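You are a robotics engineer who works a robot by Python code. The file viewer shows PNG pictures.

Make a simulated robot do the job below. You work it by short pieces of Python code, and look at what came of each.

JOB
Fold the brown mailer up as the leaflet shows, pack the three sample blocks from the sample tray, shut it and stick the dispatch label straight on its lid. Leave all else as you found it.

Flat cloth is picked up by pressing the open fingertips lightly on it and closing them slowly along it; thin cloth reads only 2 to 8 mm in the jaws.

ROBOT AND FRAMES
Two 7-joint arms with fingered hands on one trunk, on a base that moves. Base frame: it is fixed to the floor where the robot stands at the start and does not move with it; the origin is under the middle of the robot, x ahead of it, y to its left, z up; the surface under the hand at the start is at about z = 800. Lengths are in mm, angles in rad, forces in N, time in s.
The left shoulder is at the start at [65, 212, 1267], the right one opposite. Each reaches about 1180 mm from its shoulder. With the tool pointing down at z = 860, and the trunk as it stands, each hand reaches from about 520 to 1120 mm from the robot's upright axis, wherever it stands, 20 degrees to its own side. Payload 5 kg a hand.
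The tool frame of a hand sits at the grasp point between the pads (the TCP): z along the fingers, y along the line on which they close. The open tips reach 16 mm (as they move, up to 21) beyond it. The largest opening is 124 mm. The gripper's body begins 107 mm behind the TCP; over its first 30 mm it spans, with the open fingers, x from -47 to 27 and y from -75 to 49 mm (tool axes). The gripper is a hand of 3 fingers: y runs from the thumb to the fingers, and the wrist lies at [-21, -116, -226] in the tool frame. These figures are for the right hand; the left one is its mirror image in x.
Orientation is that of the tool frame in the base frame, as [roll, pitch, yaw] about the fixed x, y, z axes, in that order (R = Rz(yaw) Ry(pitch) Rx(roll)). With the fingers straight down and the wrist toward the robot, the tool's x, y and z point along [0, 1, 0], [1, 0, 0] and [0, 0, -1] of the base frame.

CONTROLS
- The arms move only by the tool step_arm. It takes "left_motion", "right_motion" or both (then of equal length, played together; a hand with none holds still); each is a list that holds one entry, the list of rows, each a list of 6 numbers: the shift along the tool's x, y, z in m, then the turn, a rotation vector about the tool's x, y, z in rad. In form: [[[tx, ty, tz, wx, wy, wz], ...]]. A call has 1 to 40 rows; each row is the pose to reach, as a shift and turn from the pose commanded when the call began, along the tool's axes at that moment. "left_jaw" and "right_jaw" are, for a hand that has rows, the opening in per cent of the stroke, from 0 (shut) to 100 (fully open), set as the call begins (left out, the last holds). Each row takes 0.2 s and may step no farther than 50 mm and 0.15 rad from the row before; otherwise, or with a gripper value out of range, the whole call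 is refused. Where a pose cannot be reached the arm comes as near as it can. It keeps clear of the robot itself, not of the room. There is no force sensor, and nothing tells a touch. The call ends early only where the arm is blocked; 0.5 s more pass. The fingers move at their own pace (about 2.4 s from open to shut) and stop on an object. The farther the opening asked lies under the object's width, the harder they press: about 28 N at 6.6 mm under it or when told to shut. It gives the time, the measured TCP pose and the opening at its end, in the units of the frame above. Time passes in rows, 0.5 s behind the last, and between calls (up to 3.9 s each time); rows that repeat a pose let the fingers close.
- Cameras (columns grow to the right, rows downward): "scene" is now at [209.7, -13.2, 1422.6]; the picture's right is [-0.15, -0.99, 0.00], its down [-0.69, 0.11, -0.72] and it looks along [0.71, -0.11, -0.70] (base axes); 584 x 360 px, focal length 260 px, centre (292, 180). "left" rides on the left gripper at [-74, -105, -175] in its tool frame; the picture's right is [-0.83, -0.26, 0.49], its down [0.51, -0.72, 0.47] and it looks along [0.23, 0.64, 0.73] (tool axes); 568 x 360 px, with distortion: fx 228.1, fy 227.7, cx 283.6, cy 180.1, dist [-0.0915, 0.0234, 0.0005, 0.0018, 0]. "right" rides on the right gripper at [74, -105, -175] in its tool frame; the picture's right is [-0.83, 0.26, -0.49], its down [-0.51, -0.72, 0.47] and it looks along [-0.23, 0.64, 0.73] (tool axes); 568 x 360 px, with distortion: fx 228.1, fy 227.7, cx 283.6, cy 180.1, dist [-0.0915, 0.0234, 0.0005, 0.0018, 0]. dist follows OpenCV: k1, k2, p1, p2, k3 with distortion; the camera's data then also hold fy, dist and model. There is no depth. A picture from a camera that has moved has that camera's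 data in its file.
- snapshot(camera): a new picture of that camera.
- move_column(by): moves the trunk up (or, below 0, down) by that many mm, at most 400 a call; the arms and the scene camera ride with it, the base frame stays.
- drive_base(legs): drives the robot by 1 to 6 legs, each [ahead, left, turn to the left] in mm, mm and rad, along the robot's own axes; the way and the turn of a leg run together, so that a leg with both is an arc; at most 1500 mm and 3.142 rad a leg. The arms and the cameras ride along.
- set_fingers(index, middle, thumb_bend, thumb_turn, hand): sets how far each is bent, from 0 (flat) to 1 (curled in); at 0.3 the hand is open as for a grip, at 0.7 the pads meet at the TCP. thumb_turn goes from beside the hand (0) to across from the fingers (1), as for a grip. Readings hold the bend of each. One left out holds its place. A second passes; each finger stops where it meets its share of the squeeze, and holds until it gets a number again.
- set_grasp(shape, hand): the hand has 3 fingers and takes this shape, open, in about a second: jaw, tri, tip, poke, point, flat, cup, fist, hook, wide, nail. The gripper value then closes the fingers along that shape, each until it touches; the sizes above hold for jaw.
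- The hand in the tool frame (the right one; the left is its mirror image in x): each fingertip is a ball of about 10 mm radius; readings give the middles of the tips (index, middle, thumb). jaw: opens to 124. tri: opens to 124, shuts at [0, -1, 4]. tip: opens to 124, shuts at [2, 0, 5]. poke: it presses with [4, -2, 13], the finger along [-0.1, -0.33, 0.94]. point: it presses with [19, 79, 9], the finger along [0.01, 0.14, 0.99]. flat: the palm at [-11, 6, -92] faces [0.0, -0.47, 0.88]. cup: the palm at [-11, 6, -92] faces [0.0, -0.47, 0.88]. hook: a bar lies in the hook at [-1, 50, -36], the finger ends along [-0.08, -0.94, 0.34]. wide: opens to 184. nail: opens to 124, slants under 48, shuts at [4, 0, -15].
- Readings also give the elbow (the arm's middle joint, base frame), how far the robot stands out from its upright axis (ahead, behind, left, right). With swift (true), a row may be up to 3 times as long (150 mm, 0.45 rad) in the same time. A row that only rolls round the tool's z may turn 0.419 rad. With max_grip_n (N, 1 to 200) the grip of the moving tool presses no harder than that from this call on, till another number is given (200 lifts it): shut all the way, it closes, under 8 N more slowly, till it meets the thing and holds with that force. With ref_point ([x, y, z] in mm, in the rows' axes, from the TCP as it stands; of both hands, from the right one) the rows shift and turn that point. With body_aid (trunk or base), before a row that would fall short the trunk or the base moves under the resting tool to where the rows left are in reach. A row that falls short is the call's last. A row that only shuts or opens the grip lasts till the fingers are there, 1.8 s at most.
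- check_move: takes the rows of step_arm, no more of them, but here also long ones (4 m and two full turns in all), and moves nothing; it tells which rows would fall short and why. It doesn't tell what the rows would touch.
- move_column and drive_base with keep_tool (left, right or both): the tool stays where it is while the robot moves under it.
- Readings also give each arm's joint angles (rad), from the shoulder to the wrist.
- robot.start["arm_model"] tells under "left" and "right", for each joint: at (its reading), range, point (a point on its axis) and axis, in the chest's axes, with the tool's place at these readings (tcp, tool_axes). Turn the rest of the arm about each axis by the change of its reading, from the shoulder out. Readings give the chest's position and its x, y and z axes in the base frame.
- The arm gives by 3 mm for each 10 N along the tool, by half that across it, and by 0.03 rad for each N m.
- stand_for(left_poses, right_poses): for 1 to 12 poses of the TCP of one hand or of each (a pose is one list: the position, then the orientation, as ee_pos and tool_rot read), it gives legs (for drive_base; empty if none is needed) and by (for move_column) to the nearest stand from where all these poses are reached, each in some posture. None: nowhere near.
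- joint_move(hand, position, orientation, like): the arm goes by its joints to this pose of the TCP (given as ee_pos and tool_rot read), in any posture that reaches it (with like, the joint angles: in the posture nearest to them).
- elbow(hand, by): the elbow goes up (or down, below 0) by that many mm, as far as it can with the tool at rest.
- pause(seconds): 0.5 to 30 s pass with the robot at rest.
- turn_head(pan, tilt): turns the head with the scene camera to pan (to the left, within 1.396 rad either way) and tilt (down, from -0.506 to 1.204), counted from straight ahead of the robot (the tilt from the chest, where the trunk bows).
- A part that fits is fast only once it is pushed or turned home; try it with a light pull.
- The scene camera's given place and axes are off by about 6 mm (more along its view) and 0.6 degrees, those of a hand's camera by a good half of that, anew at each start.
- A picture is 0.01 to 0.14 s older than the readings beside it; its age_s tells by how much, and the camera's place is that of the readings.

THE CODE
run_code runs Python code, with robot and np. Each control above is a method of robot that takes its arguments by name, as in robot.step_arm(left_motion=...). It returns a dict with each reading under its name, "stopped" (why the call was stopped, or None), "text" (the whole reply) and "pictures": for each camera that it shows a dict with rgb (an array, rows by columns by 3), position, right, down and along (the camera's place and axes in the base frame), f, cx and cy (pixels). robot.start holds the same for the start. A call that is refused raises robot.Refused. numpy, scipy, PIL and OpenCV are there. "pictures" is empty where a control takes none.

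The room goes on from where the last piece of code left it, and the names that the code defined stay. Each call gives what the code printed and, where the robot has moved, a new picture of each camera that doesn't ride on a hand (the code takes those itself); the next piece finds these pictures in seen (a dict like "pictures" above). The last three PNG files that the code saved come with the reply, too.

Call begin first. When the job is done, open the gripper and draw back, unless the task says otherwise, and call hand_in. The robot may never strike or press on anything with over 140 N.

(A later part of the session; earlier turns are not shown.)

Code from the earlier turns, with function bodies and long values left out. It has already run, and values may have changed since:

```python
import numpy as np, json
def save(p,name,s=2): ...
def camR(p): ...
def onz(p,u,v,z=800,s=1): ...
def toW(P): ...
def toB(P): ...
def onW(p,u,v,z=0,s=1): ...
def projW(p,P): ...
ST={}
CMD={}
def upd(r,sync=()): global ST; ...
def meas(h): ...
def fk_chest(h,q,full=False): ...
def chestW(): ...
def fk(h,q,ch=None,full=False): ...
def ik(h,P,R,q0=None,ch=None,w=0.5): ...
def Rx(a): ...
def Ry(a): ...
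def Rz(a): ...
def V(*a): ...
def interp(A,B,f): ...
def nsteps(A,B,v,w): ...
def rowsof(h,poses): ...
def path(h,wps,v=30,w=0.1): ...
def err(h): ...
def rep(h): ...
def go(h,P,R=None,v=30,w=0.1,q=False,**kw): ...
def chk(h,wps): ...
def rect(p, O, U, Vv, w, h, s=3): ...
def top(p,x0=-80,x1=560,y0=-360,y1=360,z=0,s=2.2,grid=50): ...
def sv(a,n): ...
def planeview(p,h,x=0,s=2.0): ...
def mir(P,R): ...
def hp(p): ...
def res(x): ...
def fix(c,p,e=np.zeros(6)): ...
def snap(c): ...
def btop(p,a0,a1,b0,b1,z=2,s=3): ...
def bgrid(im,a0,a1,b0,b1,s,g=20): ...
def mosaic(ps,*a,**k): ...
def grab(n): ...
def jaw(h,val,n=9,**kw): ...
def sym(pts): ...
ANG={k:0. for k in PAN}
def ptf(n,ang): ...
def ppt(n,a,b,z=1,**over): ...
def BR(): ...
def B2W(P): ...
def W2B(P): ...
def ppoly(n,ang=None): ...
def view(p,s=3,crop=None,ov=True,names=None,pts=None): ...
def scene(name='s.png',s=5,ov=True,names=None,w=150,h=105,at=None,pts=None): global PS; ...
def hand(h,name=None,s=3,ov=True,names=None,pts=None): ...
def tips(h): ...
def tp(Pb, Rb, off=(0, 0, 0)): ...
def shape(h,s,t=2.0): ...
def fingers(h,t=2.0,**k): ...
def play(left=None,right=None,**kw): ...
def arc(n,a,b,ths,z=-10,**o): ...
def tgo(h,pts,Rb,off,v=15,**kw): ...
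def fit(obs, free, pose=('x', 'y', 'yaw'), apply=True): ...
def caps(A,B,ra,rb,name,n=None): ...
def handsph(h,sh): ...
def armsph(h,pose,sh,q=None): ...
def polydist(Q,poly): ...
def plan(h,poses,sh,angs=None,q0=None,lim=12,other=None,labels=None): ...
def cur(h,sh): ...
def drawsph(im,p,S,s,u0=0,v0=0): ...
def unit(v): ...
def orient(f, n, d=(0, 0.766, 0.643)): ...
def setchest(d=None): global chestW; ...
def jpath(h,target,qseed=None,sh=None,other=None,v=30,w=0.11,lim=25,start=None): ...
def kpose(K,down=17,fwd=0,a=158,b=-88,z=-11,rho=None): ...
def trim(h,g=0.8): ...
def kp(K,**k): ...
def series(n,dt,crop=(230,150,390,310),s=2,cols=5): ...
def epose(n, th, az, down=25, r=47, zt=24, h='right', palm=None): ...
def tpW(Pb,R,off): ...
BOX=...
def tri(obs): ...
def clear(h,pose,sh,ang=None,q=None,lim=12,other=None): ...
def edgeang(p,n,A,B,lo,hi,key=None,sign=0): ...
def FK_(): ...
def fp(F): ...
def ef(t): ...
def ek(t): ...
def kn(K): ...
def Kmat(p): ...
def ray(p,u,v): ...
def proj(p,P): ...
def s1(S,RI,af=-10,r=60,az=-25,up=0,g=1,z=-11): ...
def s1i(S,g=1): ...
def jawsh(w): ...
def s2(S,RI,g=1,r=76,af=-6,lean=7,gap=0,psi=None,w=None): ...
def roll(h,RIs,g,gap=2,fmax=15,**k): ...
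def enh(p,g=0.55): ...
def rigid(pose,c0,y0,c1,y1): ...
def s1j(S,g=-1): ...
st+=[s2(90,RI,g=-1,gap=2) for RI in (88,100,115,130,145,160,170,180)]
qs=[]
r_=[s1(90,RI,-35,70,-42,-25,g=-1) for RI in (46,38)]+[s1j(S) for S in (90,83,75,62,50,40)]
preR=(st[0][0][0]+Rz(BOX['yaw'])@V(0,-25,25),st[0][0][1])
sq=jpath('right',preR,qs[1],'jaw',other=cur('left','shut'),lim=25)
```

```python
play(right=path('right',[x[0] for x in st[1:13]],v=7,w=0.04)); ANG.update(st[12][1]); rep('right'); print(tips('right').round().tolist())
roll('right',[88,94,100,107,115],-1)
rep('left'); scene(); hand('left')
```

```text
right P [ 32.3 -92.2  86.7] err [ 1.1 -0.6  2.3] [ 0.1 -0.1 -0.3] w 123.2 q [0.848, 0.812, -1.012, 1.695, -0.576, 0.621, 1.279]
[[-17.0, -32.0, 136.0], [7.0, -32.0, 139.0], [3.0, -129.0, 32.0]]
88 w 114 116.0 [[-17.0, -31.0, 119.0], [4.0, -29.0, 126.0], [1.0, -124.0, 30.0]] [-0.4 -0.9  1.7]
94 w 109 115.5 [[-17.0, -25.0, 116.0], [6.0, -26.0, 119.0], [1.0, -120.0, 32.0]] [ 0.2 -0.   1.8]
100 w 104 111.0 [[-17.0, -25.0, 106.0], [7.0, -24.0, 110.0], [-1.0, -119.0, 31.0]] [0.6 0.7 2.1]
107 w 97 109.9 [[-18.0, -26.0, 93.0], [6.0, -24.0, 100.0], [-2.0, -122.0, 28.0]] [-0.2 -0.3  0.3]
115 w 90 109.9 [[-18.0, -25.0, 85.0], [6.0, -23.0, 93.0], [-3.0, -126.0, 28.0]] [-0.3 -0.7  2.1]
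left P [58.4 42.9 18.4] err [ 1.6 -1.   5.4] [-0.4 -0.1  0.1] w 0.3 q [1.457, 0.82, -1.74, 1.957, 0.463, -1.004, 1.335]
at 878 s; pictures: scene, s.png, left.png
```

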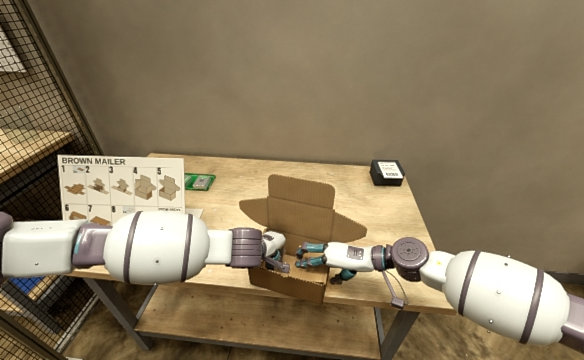

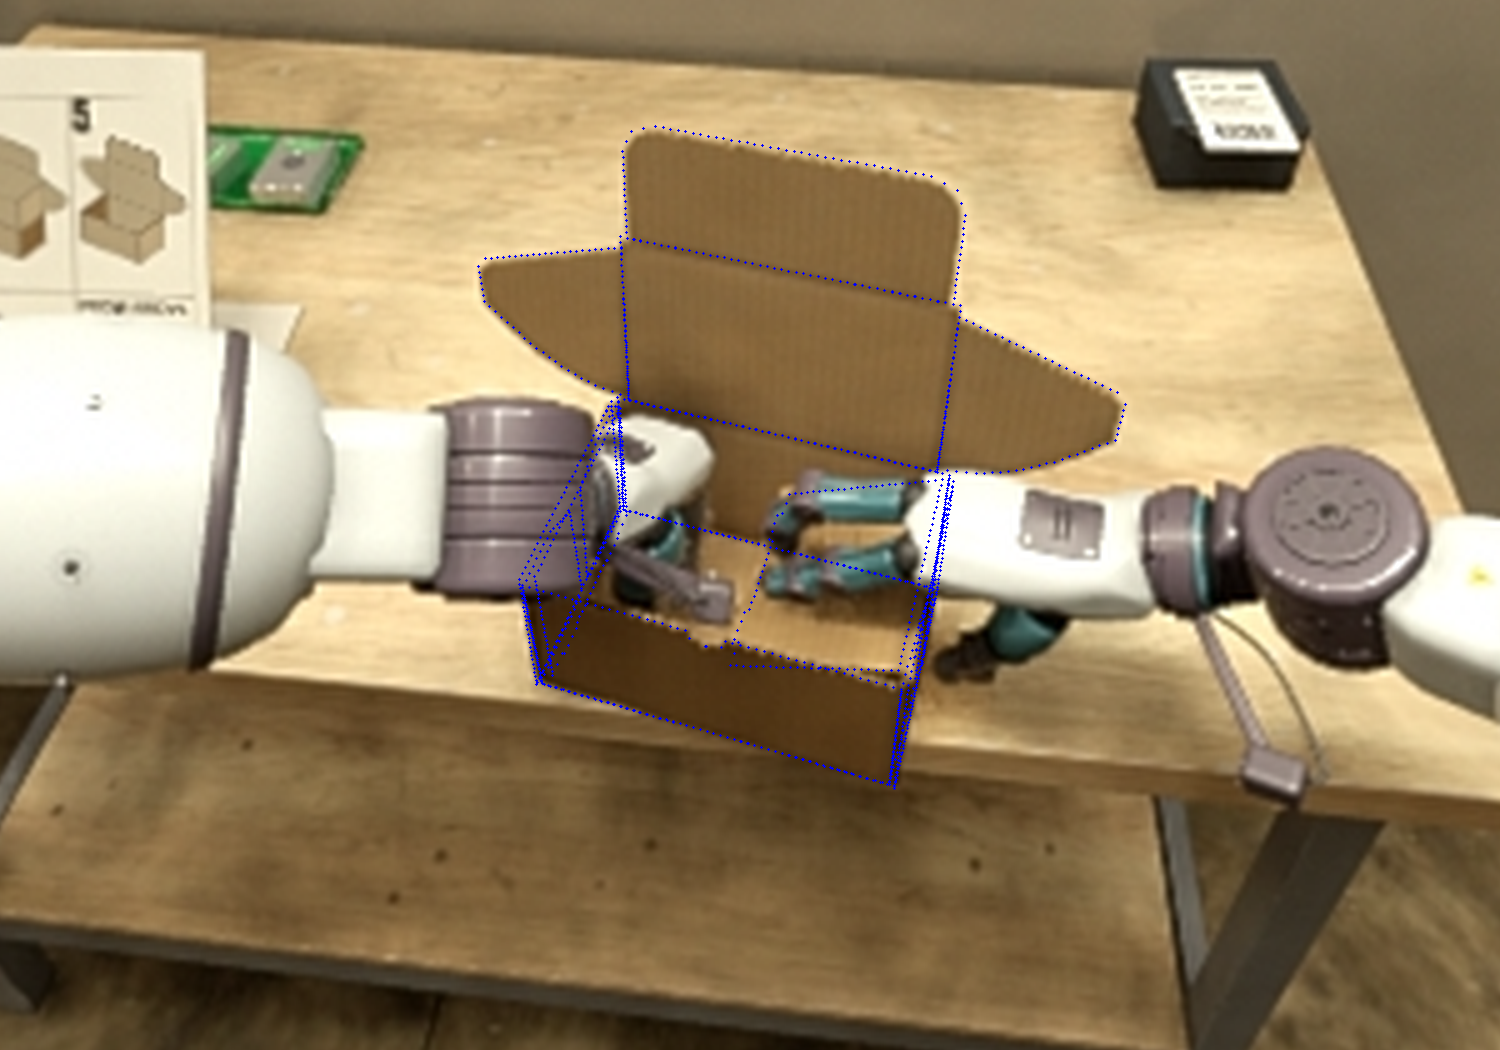

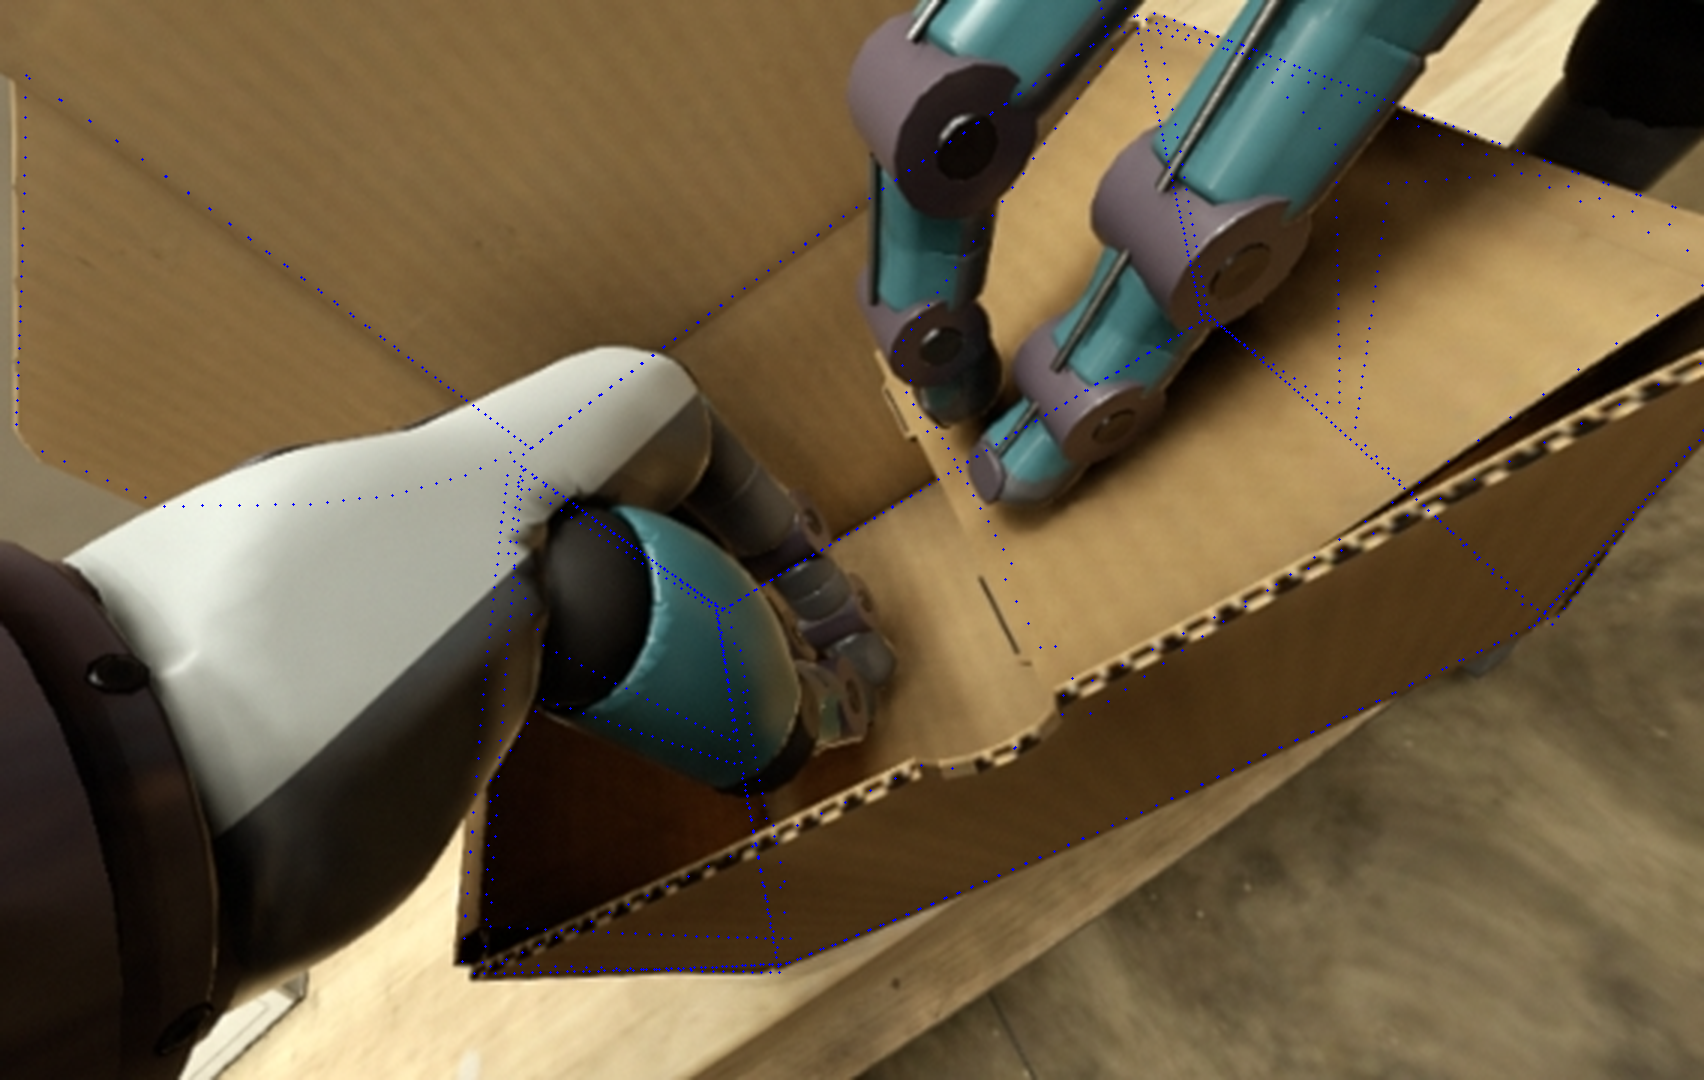

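```python
print(ST['right_bend'],ST['right_fingertips'])
print(jaw('right',88/1.24,n=6,max_grip_n=200),tips('right').round().tolist(),ST['right_bend'],err('right'))
roll('right',[122],-1,fmax=200)
hand('left')
```

```text
[0.36, 0.36, 0.36, 0.98] [[8.2, 57.1, 8.4], [-16.7, 61.8, 5.3], [0.1, -59.0, 5.4]]
109.9 [[-18.0, -25.0, 85.0], [6.0, -23.0, 93.0], [-3.0, -126.0, 28.0]] [0.36, 0.36, 0.36, 0.98] (array([-0.2, -0.8,  2.2]), array([-0. ,  0.1, -0.1]))
122 w 83 109.9 [[-16.0, -23.0, 79.0], [8.0, -21.0, 87.0], [-2.0, -127.0, 27.0]] [1.6 1.1 3.4]
at 887 s; pictures: scene, left.png
```

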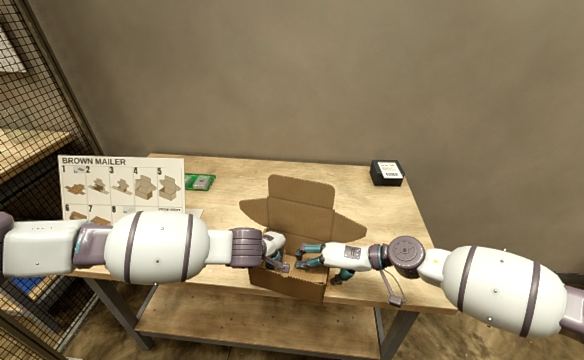

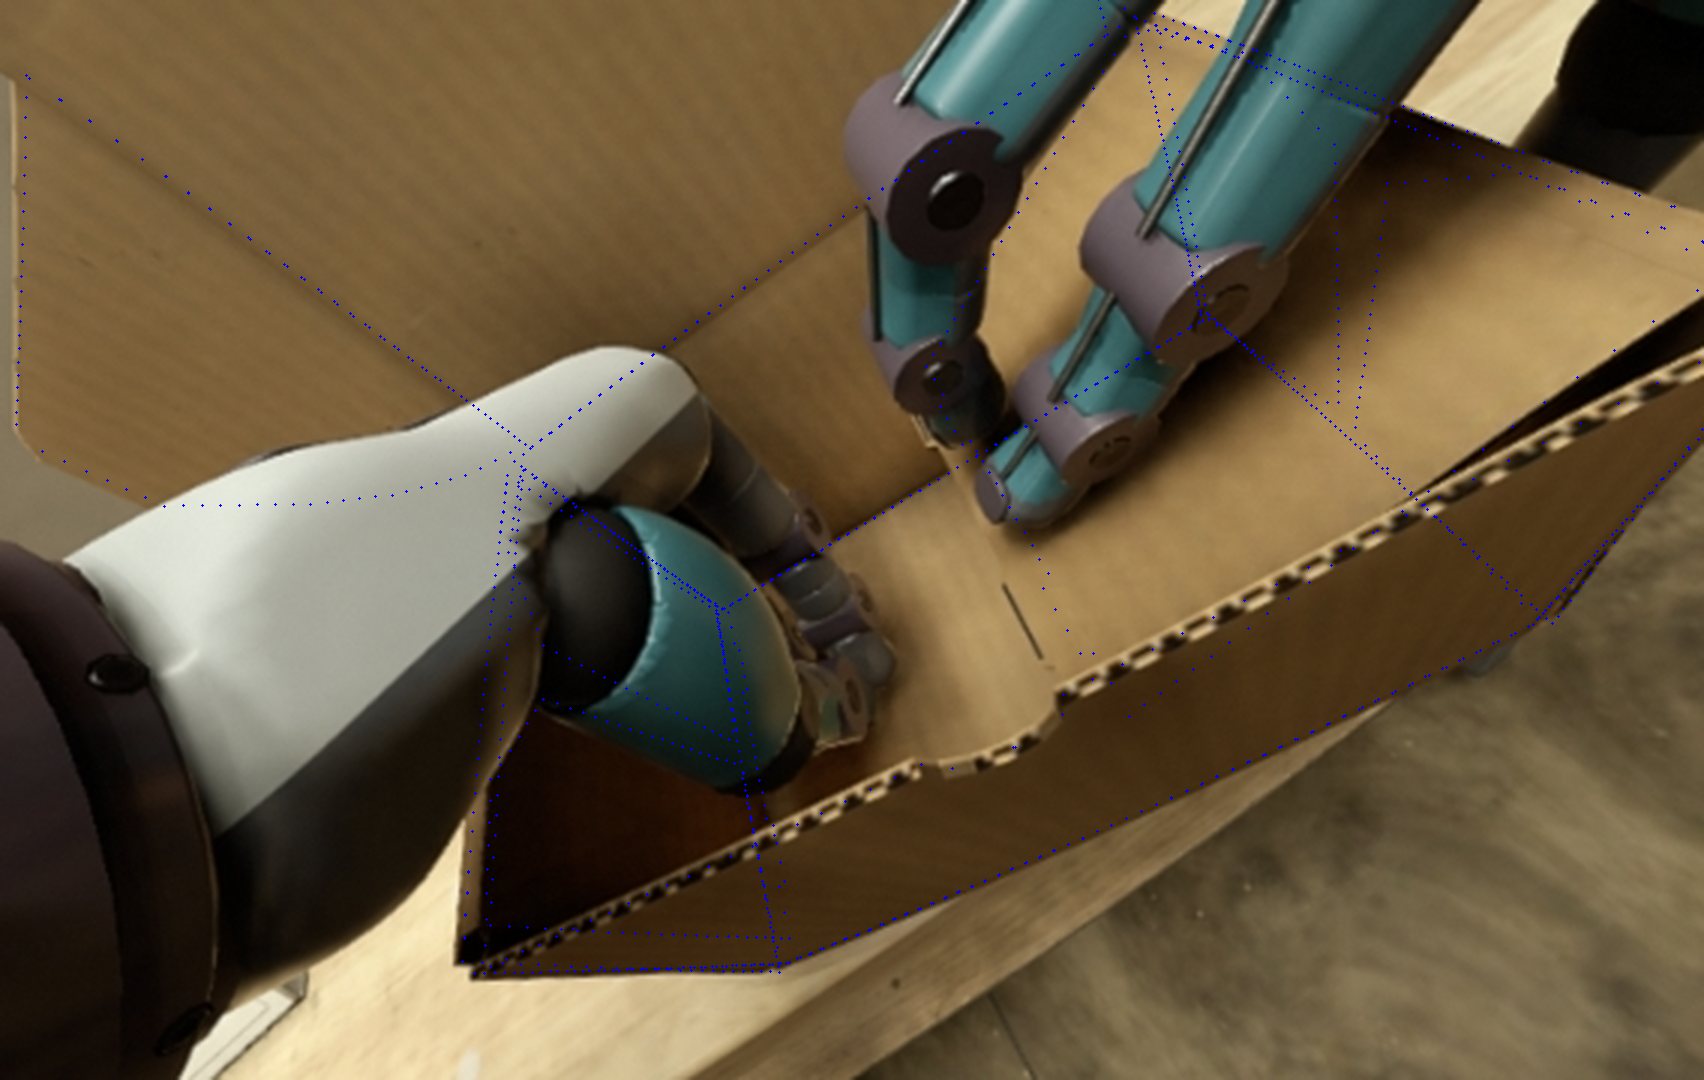

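```python
ps,ang,w,psi=s2(90,118,g=-1,gap=2); print(w,psi)
ps2,_,_,_=s2(90,118,g=-1,psi=psi,w=104,r=74)
play(right=path('right',[ps2],v=3,w=0.03)); print(tips('right').round().tolist(),err('right'))
print(jaw('right',114/1.24,n=2),ST['right_bend'],tips('right').round().tolist())
print(jaw('right',100/1.24,n=3),ST['right_bend'],tips('right').round().tolist())
hand('left')
```

```text
86.65125416431115 30.314680263968956
[[-17.0, -33.0, 79.0], [8.0, -30.0, 87.0], [-1.0, -134.0, 24.0]] (array([1.4, 0.9, 2.5]), array([0.2, 0.2, 0.1]))
116.1 [0.33, 0.34, 0.32, 0.97] [[-17.0, -29.0, 85.0], [7.0, -26.0, 89.0], [-0.0, -142.0, 21.0]]
108.8 [0.34, 0.37, 0.36, 0.98] [[-17.0, -31.0, 82.0], [7.0, -32.0, 87.0], [-2.0, -133.0, 25.0]]
at 897 s; pictures: scene, left.png
```

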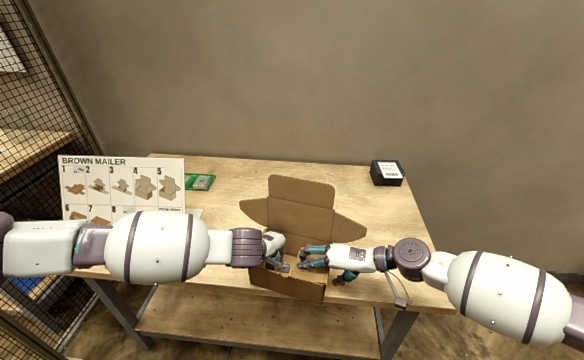

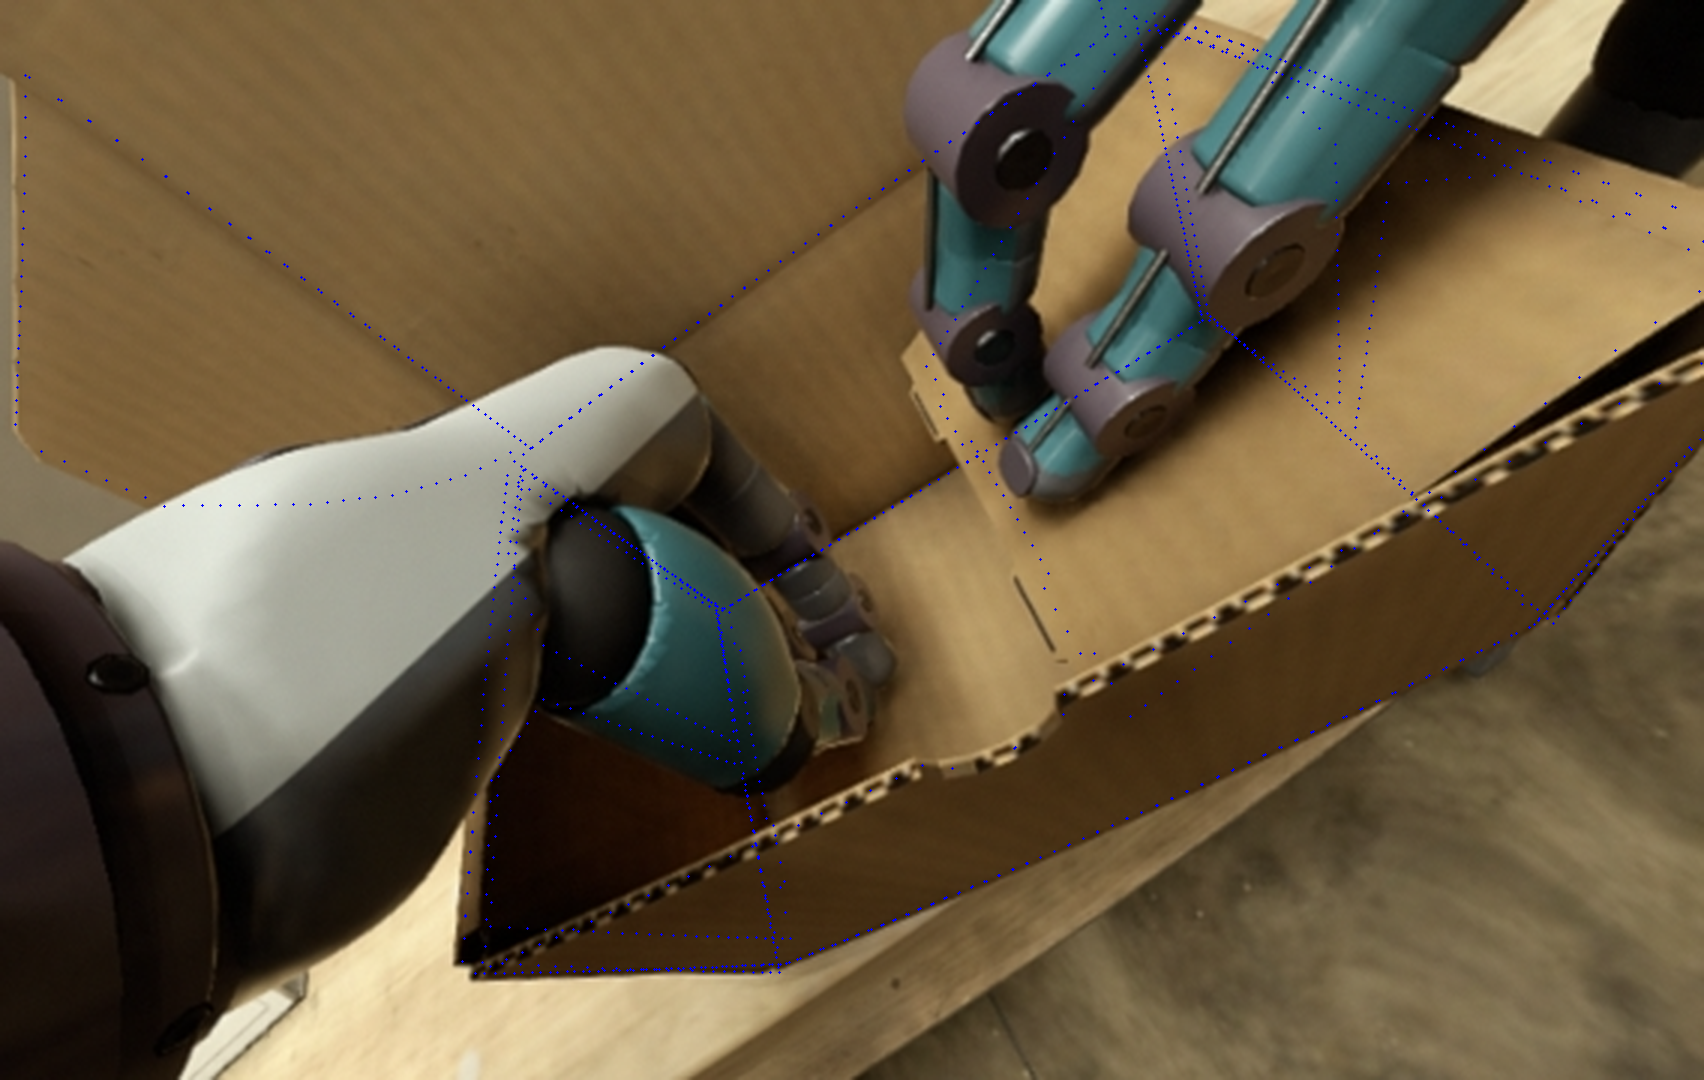

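```python
def gapof(h):
    T=np.array(ST[h+'_fingertips']); return (T[0,1]+T[1,1])/2-T[2,1]-21
def roll2(h,RIs,g,gap=4,r=74,dz=0):
    for RI in RIs:
        ps,ang,w,psi=s2(90,RI,g=g,gap=gap,r=r); ps=(ps[0]+V(0,0,dz),ps[1])
        play(**{h:path(h,[ps],v=4,w=0.03)+[ps],h+'_jaw':float(np.clip(w/1.24,0,100))},max_grip_n=200)
        ANG.update(ang);T=tips(h)
        print(RI,'w',round(w),'gap',round(gapof(h)),ST[h+'_bend'],T.round().tolist(),err(h)[0])
        if gapof(h)>w+9: print('lag'); return False
    return True
roll2('right',[118,124,130,136,142],-1)
hand('left')
```

```text
118 w 86 gap 96 [0.35, 0.37, 0.36, 0.98] [[-19.0, -25.0, 85.0], [5.0, -26.0, 90.0], [-4.0, -127.0, 29.0]] [-0.3 -0.3  0.9]
lag
at 900 s; pictures: scene, left.png
```

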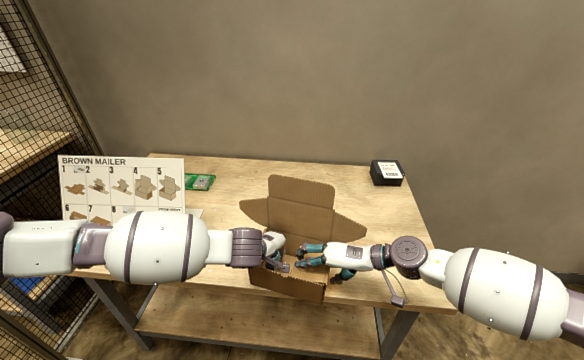

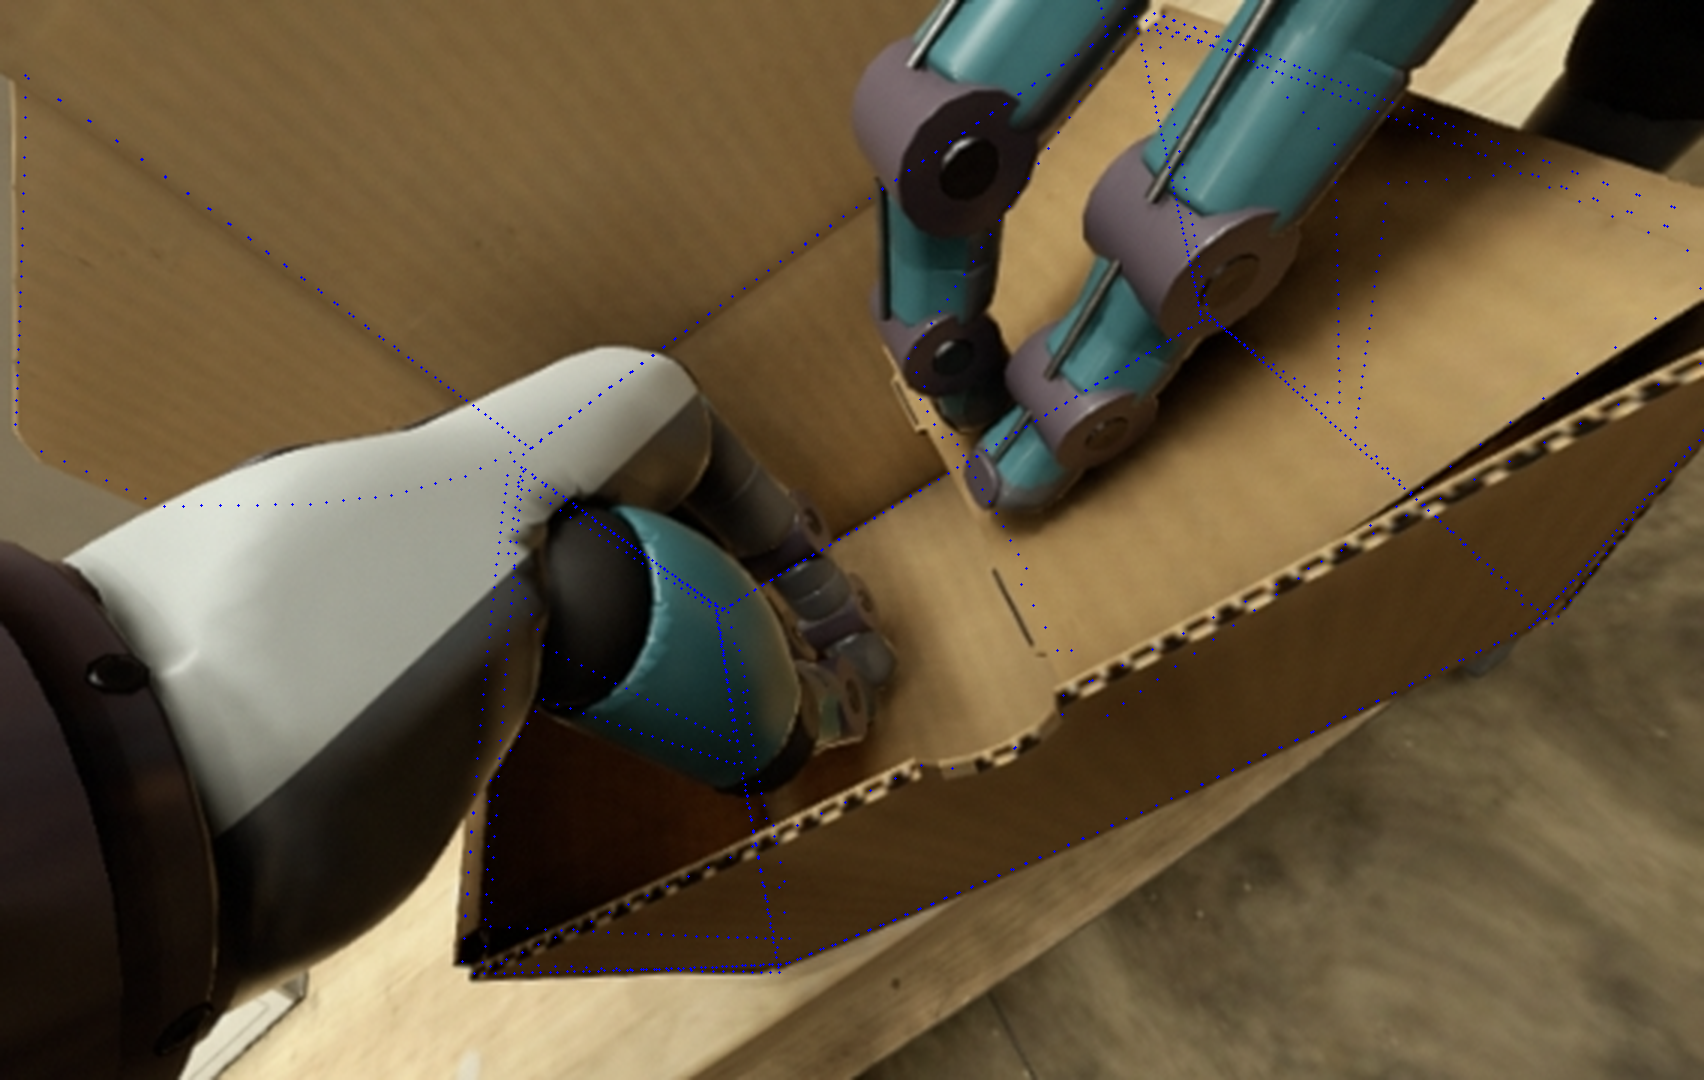

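```python
print(ST['text'])
hand('right',ov=False); scene(ov=False,s=8,w=95,h=65,at=V(0,-100,60))
```

```text
time_s: 899.5
left_ee_pos: [1063.4, 282.1, 818.4]
left_tool_rot: [3.138, 0.006, 0.01]
left_grip_width: 0.3
left_shape: jaw
left_bend: [0.71, 0.72, 0.73, 1.0]
left_fingertips: [[-8.7, 6.8, 3.6], [16.0, 1.5, 3.2], [1.0, -2.6, 1.2]]
left_joint angles: [1.456, 0.82, -1.742, 1.955, 0.463, -1.002, 1.337]
left_elbow: [1426.4, 636.1, 1191.4]
right_ee_pos: [927.8, 286.2, 861.6]
right_tool_rot: [2.615, 0.121, 1.582]
right_grip_width: 108.8
right_shape: jaw
right_bend: [0.35, 0.37, 0.36, 0.98]
right_fingertips: [[8.3, 60.1, 7.0], [-15.7, 60.1, 4.4], [0.9, -57.1, 4.6]]
right_joint angles: [1.189, 0.871, -1.424, 1.789, -0.918, 0.382, 1.731]
right_elbow: [340.6, 477.8, 1132.3]
right joints allow a turn about the tool's z of: [3.316, -4.363]
trunk travel left (down, up): [-519.0, 44.0]
robot x, y, heading: [824.0, 888.4, -1.37]
stands out: [699.0, 260.0, 620.0, 640.0]
chest position: [829.9, 869.5, 1341.5]
chest axes: [[0.1896, -0.9411, -0.2798], [0.9803, 0.1975, 0.0], [0.0553, -0.2743, 0.96]]
head pan, tilt: [0.099, 0.649]
at 902 s; pictures: right.png, s.png
```

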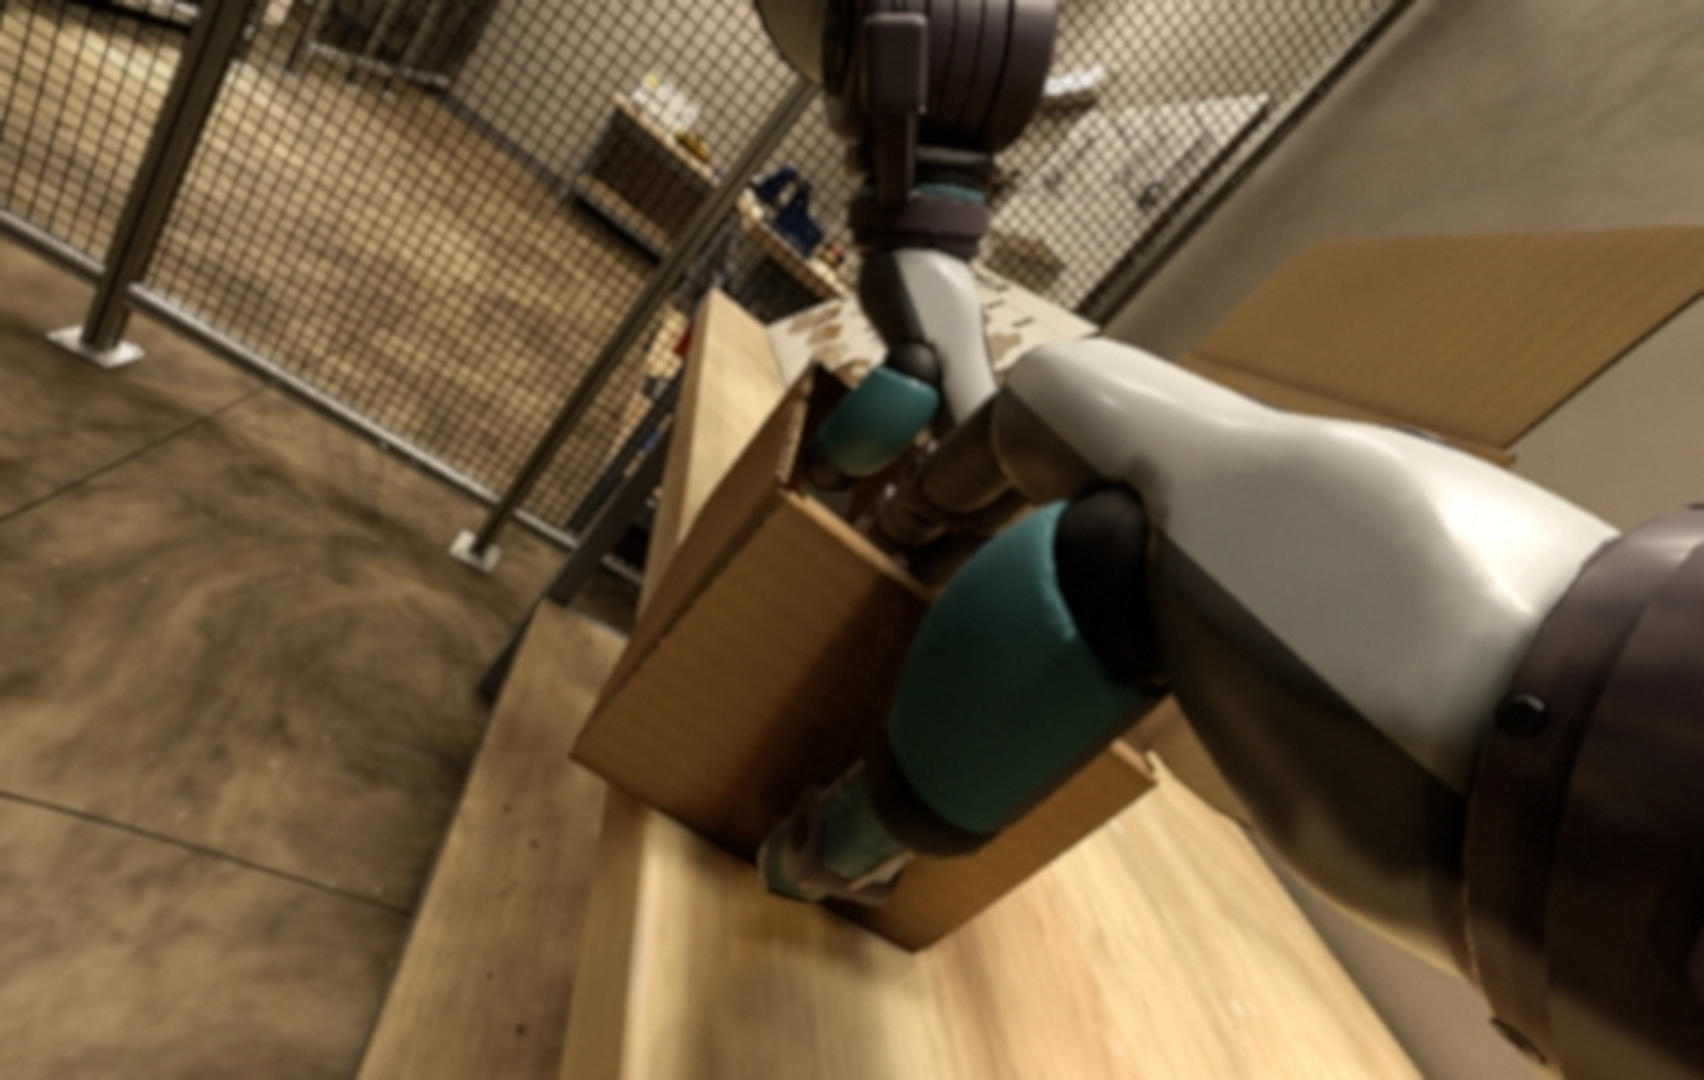

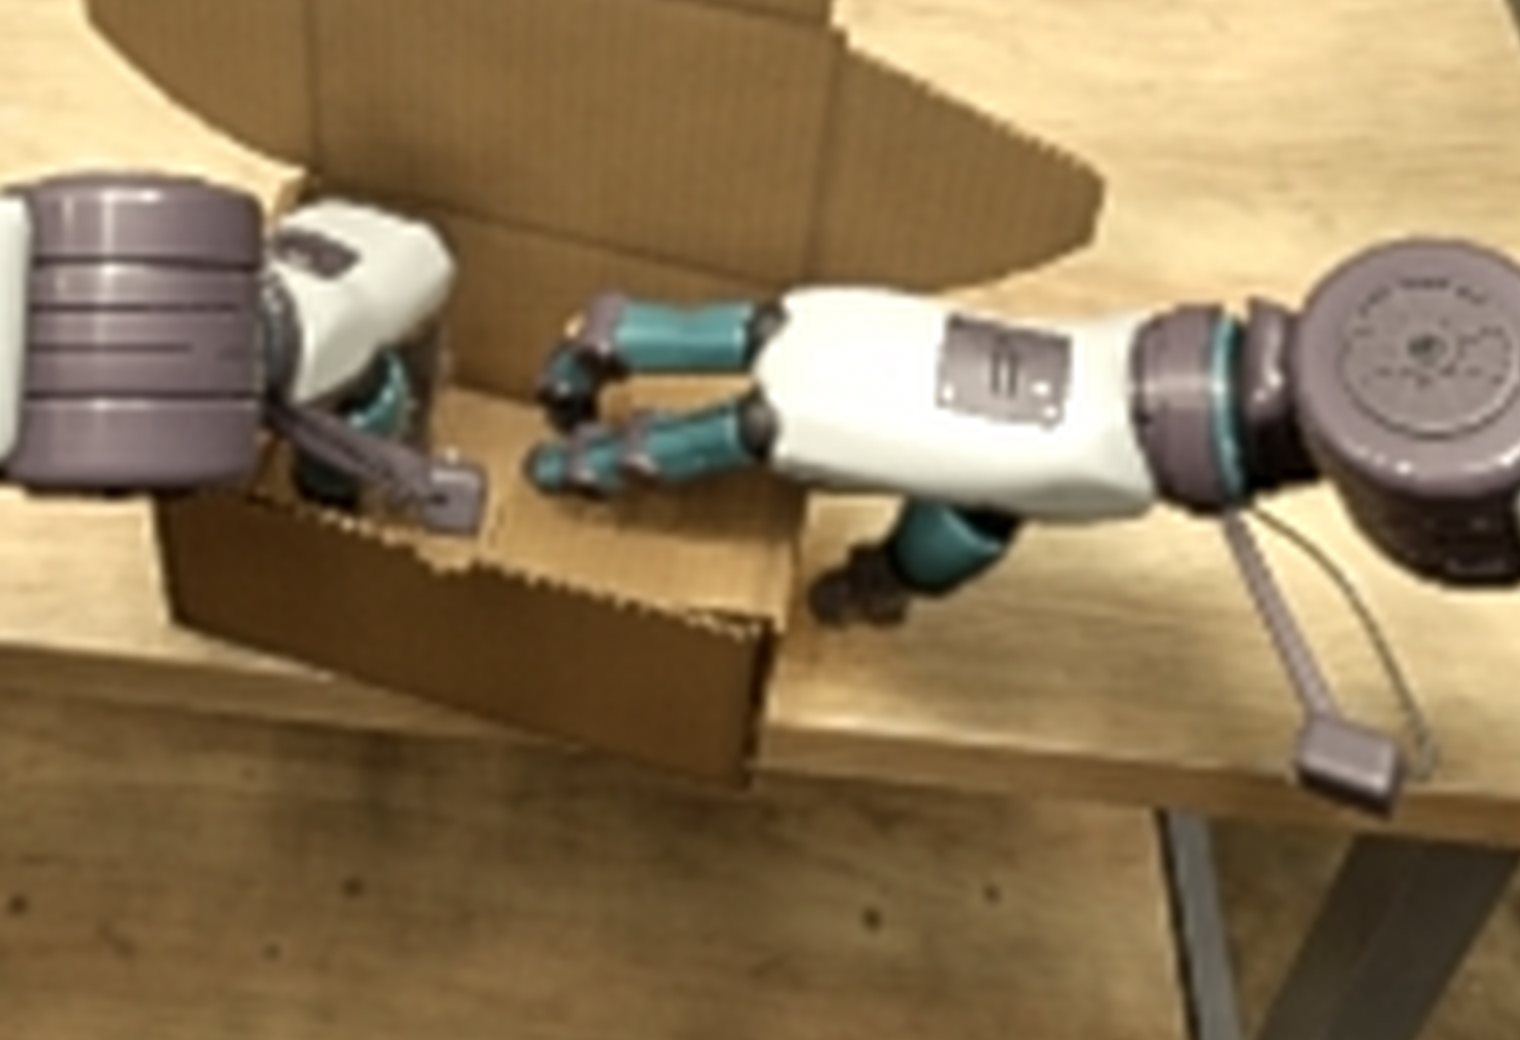

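```python
upd(robot.set_fingers(hand='right',index=0.42,middle=0.42)); print(ST['right_bend'],gapof('right'),tips('right').round().tolist())
upd(robot.set_fingers(hand='right',thumb_bend=0.40)); print(ST['right_bend'],gapof('right'),tips('right').round().tolist(),err('right'))
hand('left')
```

```text
[0.35, 0.42, 0.36, 0.98] 94.55000000000001 [[-20.0, -23.0, 88.0], [4.0, -32.0, 86.0], [-4.0, -128.0, 29.0]]
[0.42, 0.42, 0.39, 0.98] 89.0 [[-20.0, -32.0, 83.0], [5.0, -32.0, 86.0], [-4.0, -128.0, 30.0]] (array([-0.3, -0.7,  1. ]), array([ 0.4, -0. ,  0.2]))
at 907 s; pictures: scene, left.png
```

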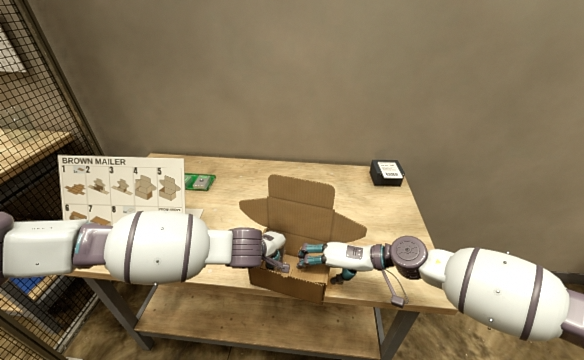

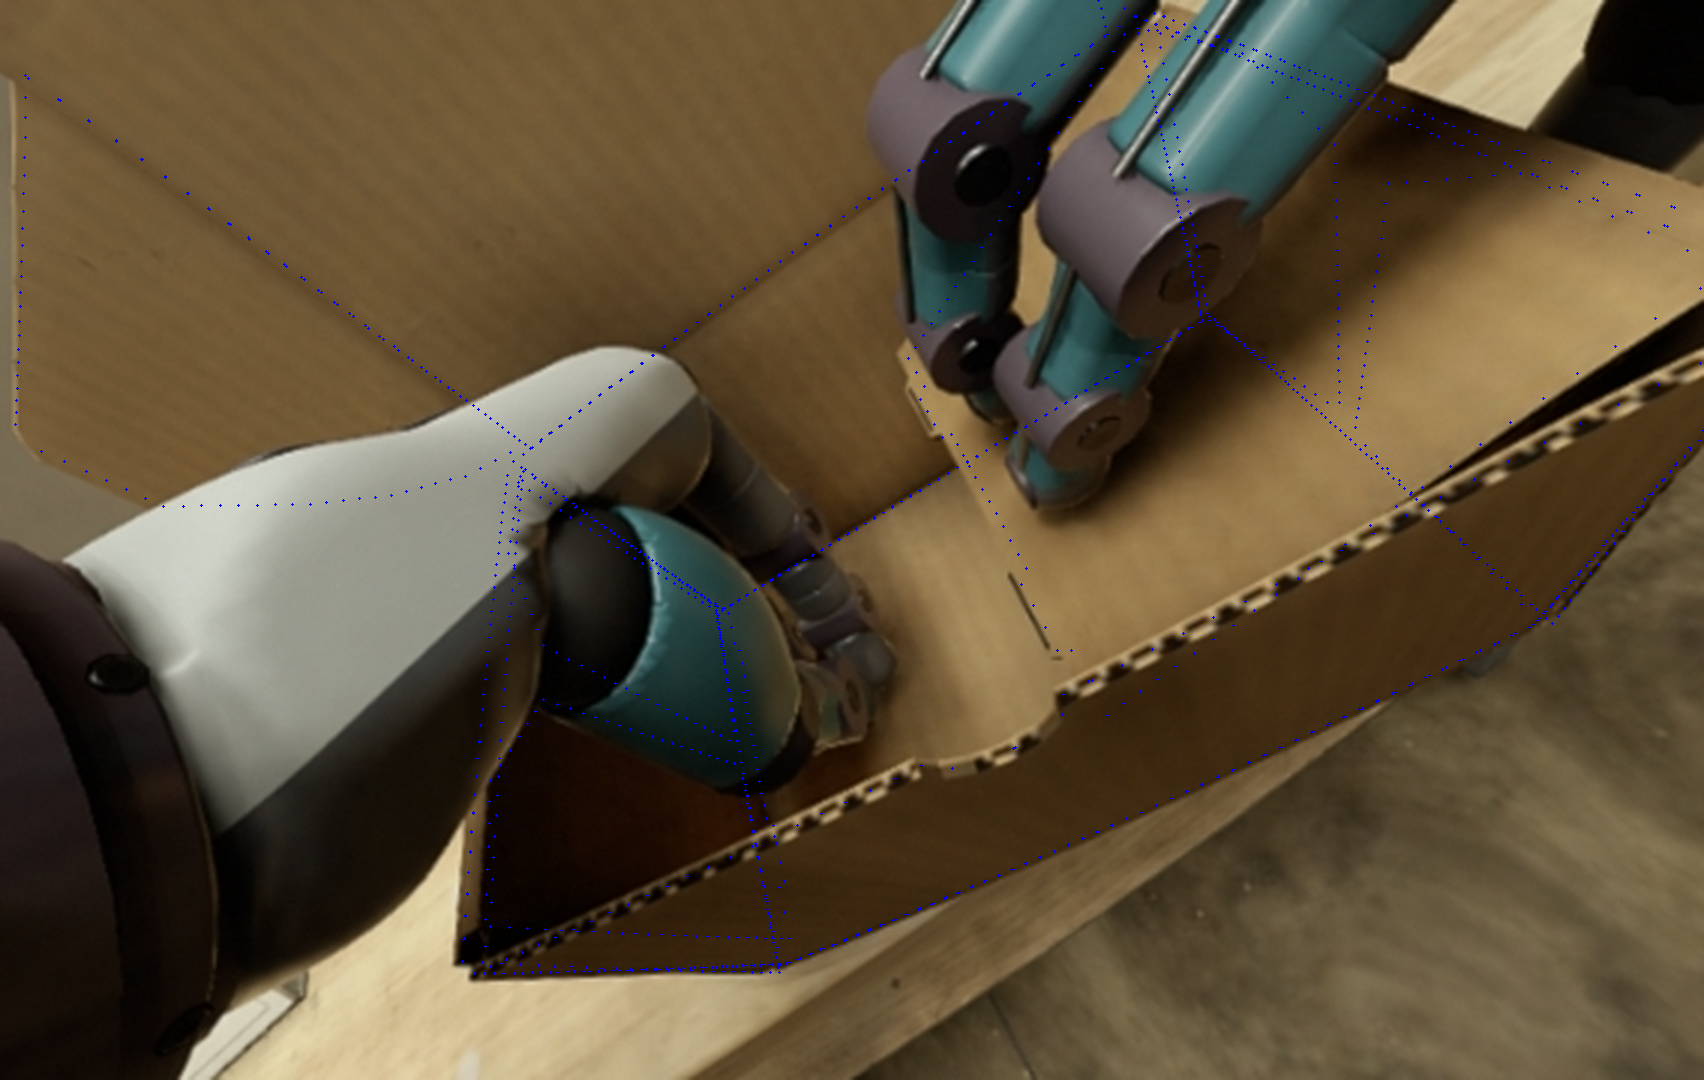

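```python
upd(robot.set_fingers(hand='right',thumb_bend=0.45)); print(ST['right_bend'],gapof('right'),tips('right').round().tolist(),ST['right_fingertips'])
roll2('right',[122,128],-1,gap=1)
hand('left')
```

```text
[0.42, 0.42, 0.48, 0.99] 80.6 [[-19.0, -34.0, 82.0], [5.0, -32.0, 86.0], [-6.0, -121.0, 34.0]] [[9.5, 51.7, 4.5], [-15.6, 53.5, 5.1], [1.8, -49.0, 3.6]]
122 w 80 gap 80 [0.42, 0.43, 0.45, 0.99] [[-18.0, -30.0, 79.0], [7.0, -32.0, 82.0], [-4.0, -120.0, 34.0]] [ 0.6 -0.9  1.7]
128 w 73 gap 71 [0.44, 0.46, 0.47, 1.0] [[-18.0, -33.0, 73.0], [6.0, -34.0, 74.0], [-4.0, -117.0, 35.0]] [0.9 1.6 2.4]
at 910 s; pictures: scene, left.png
```

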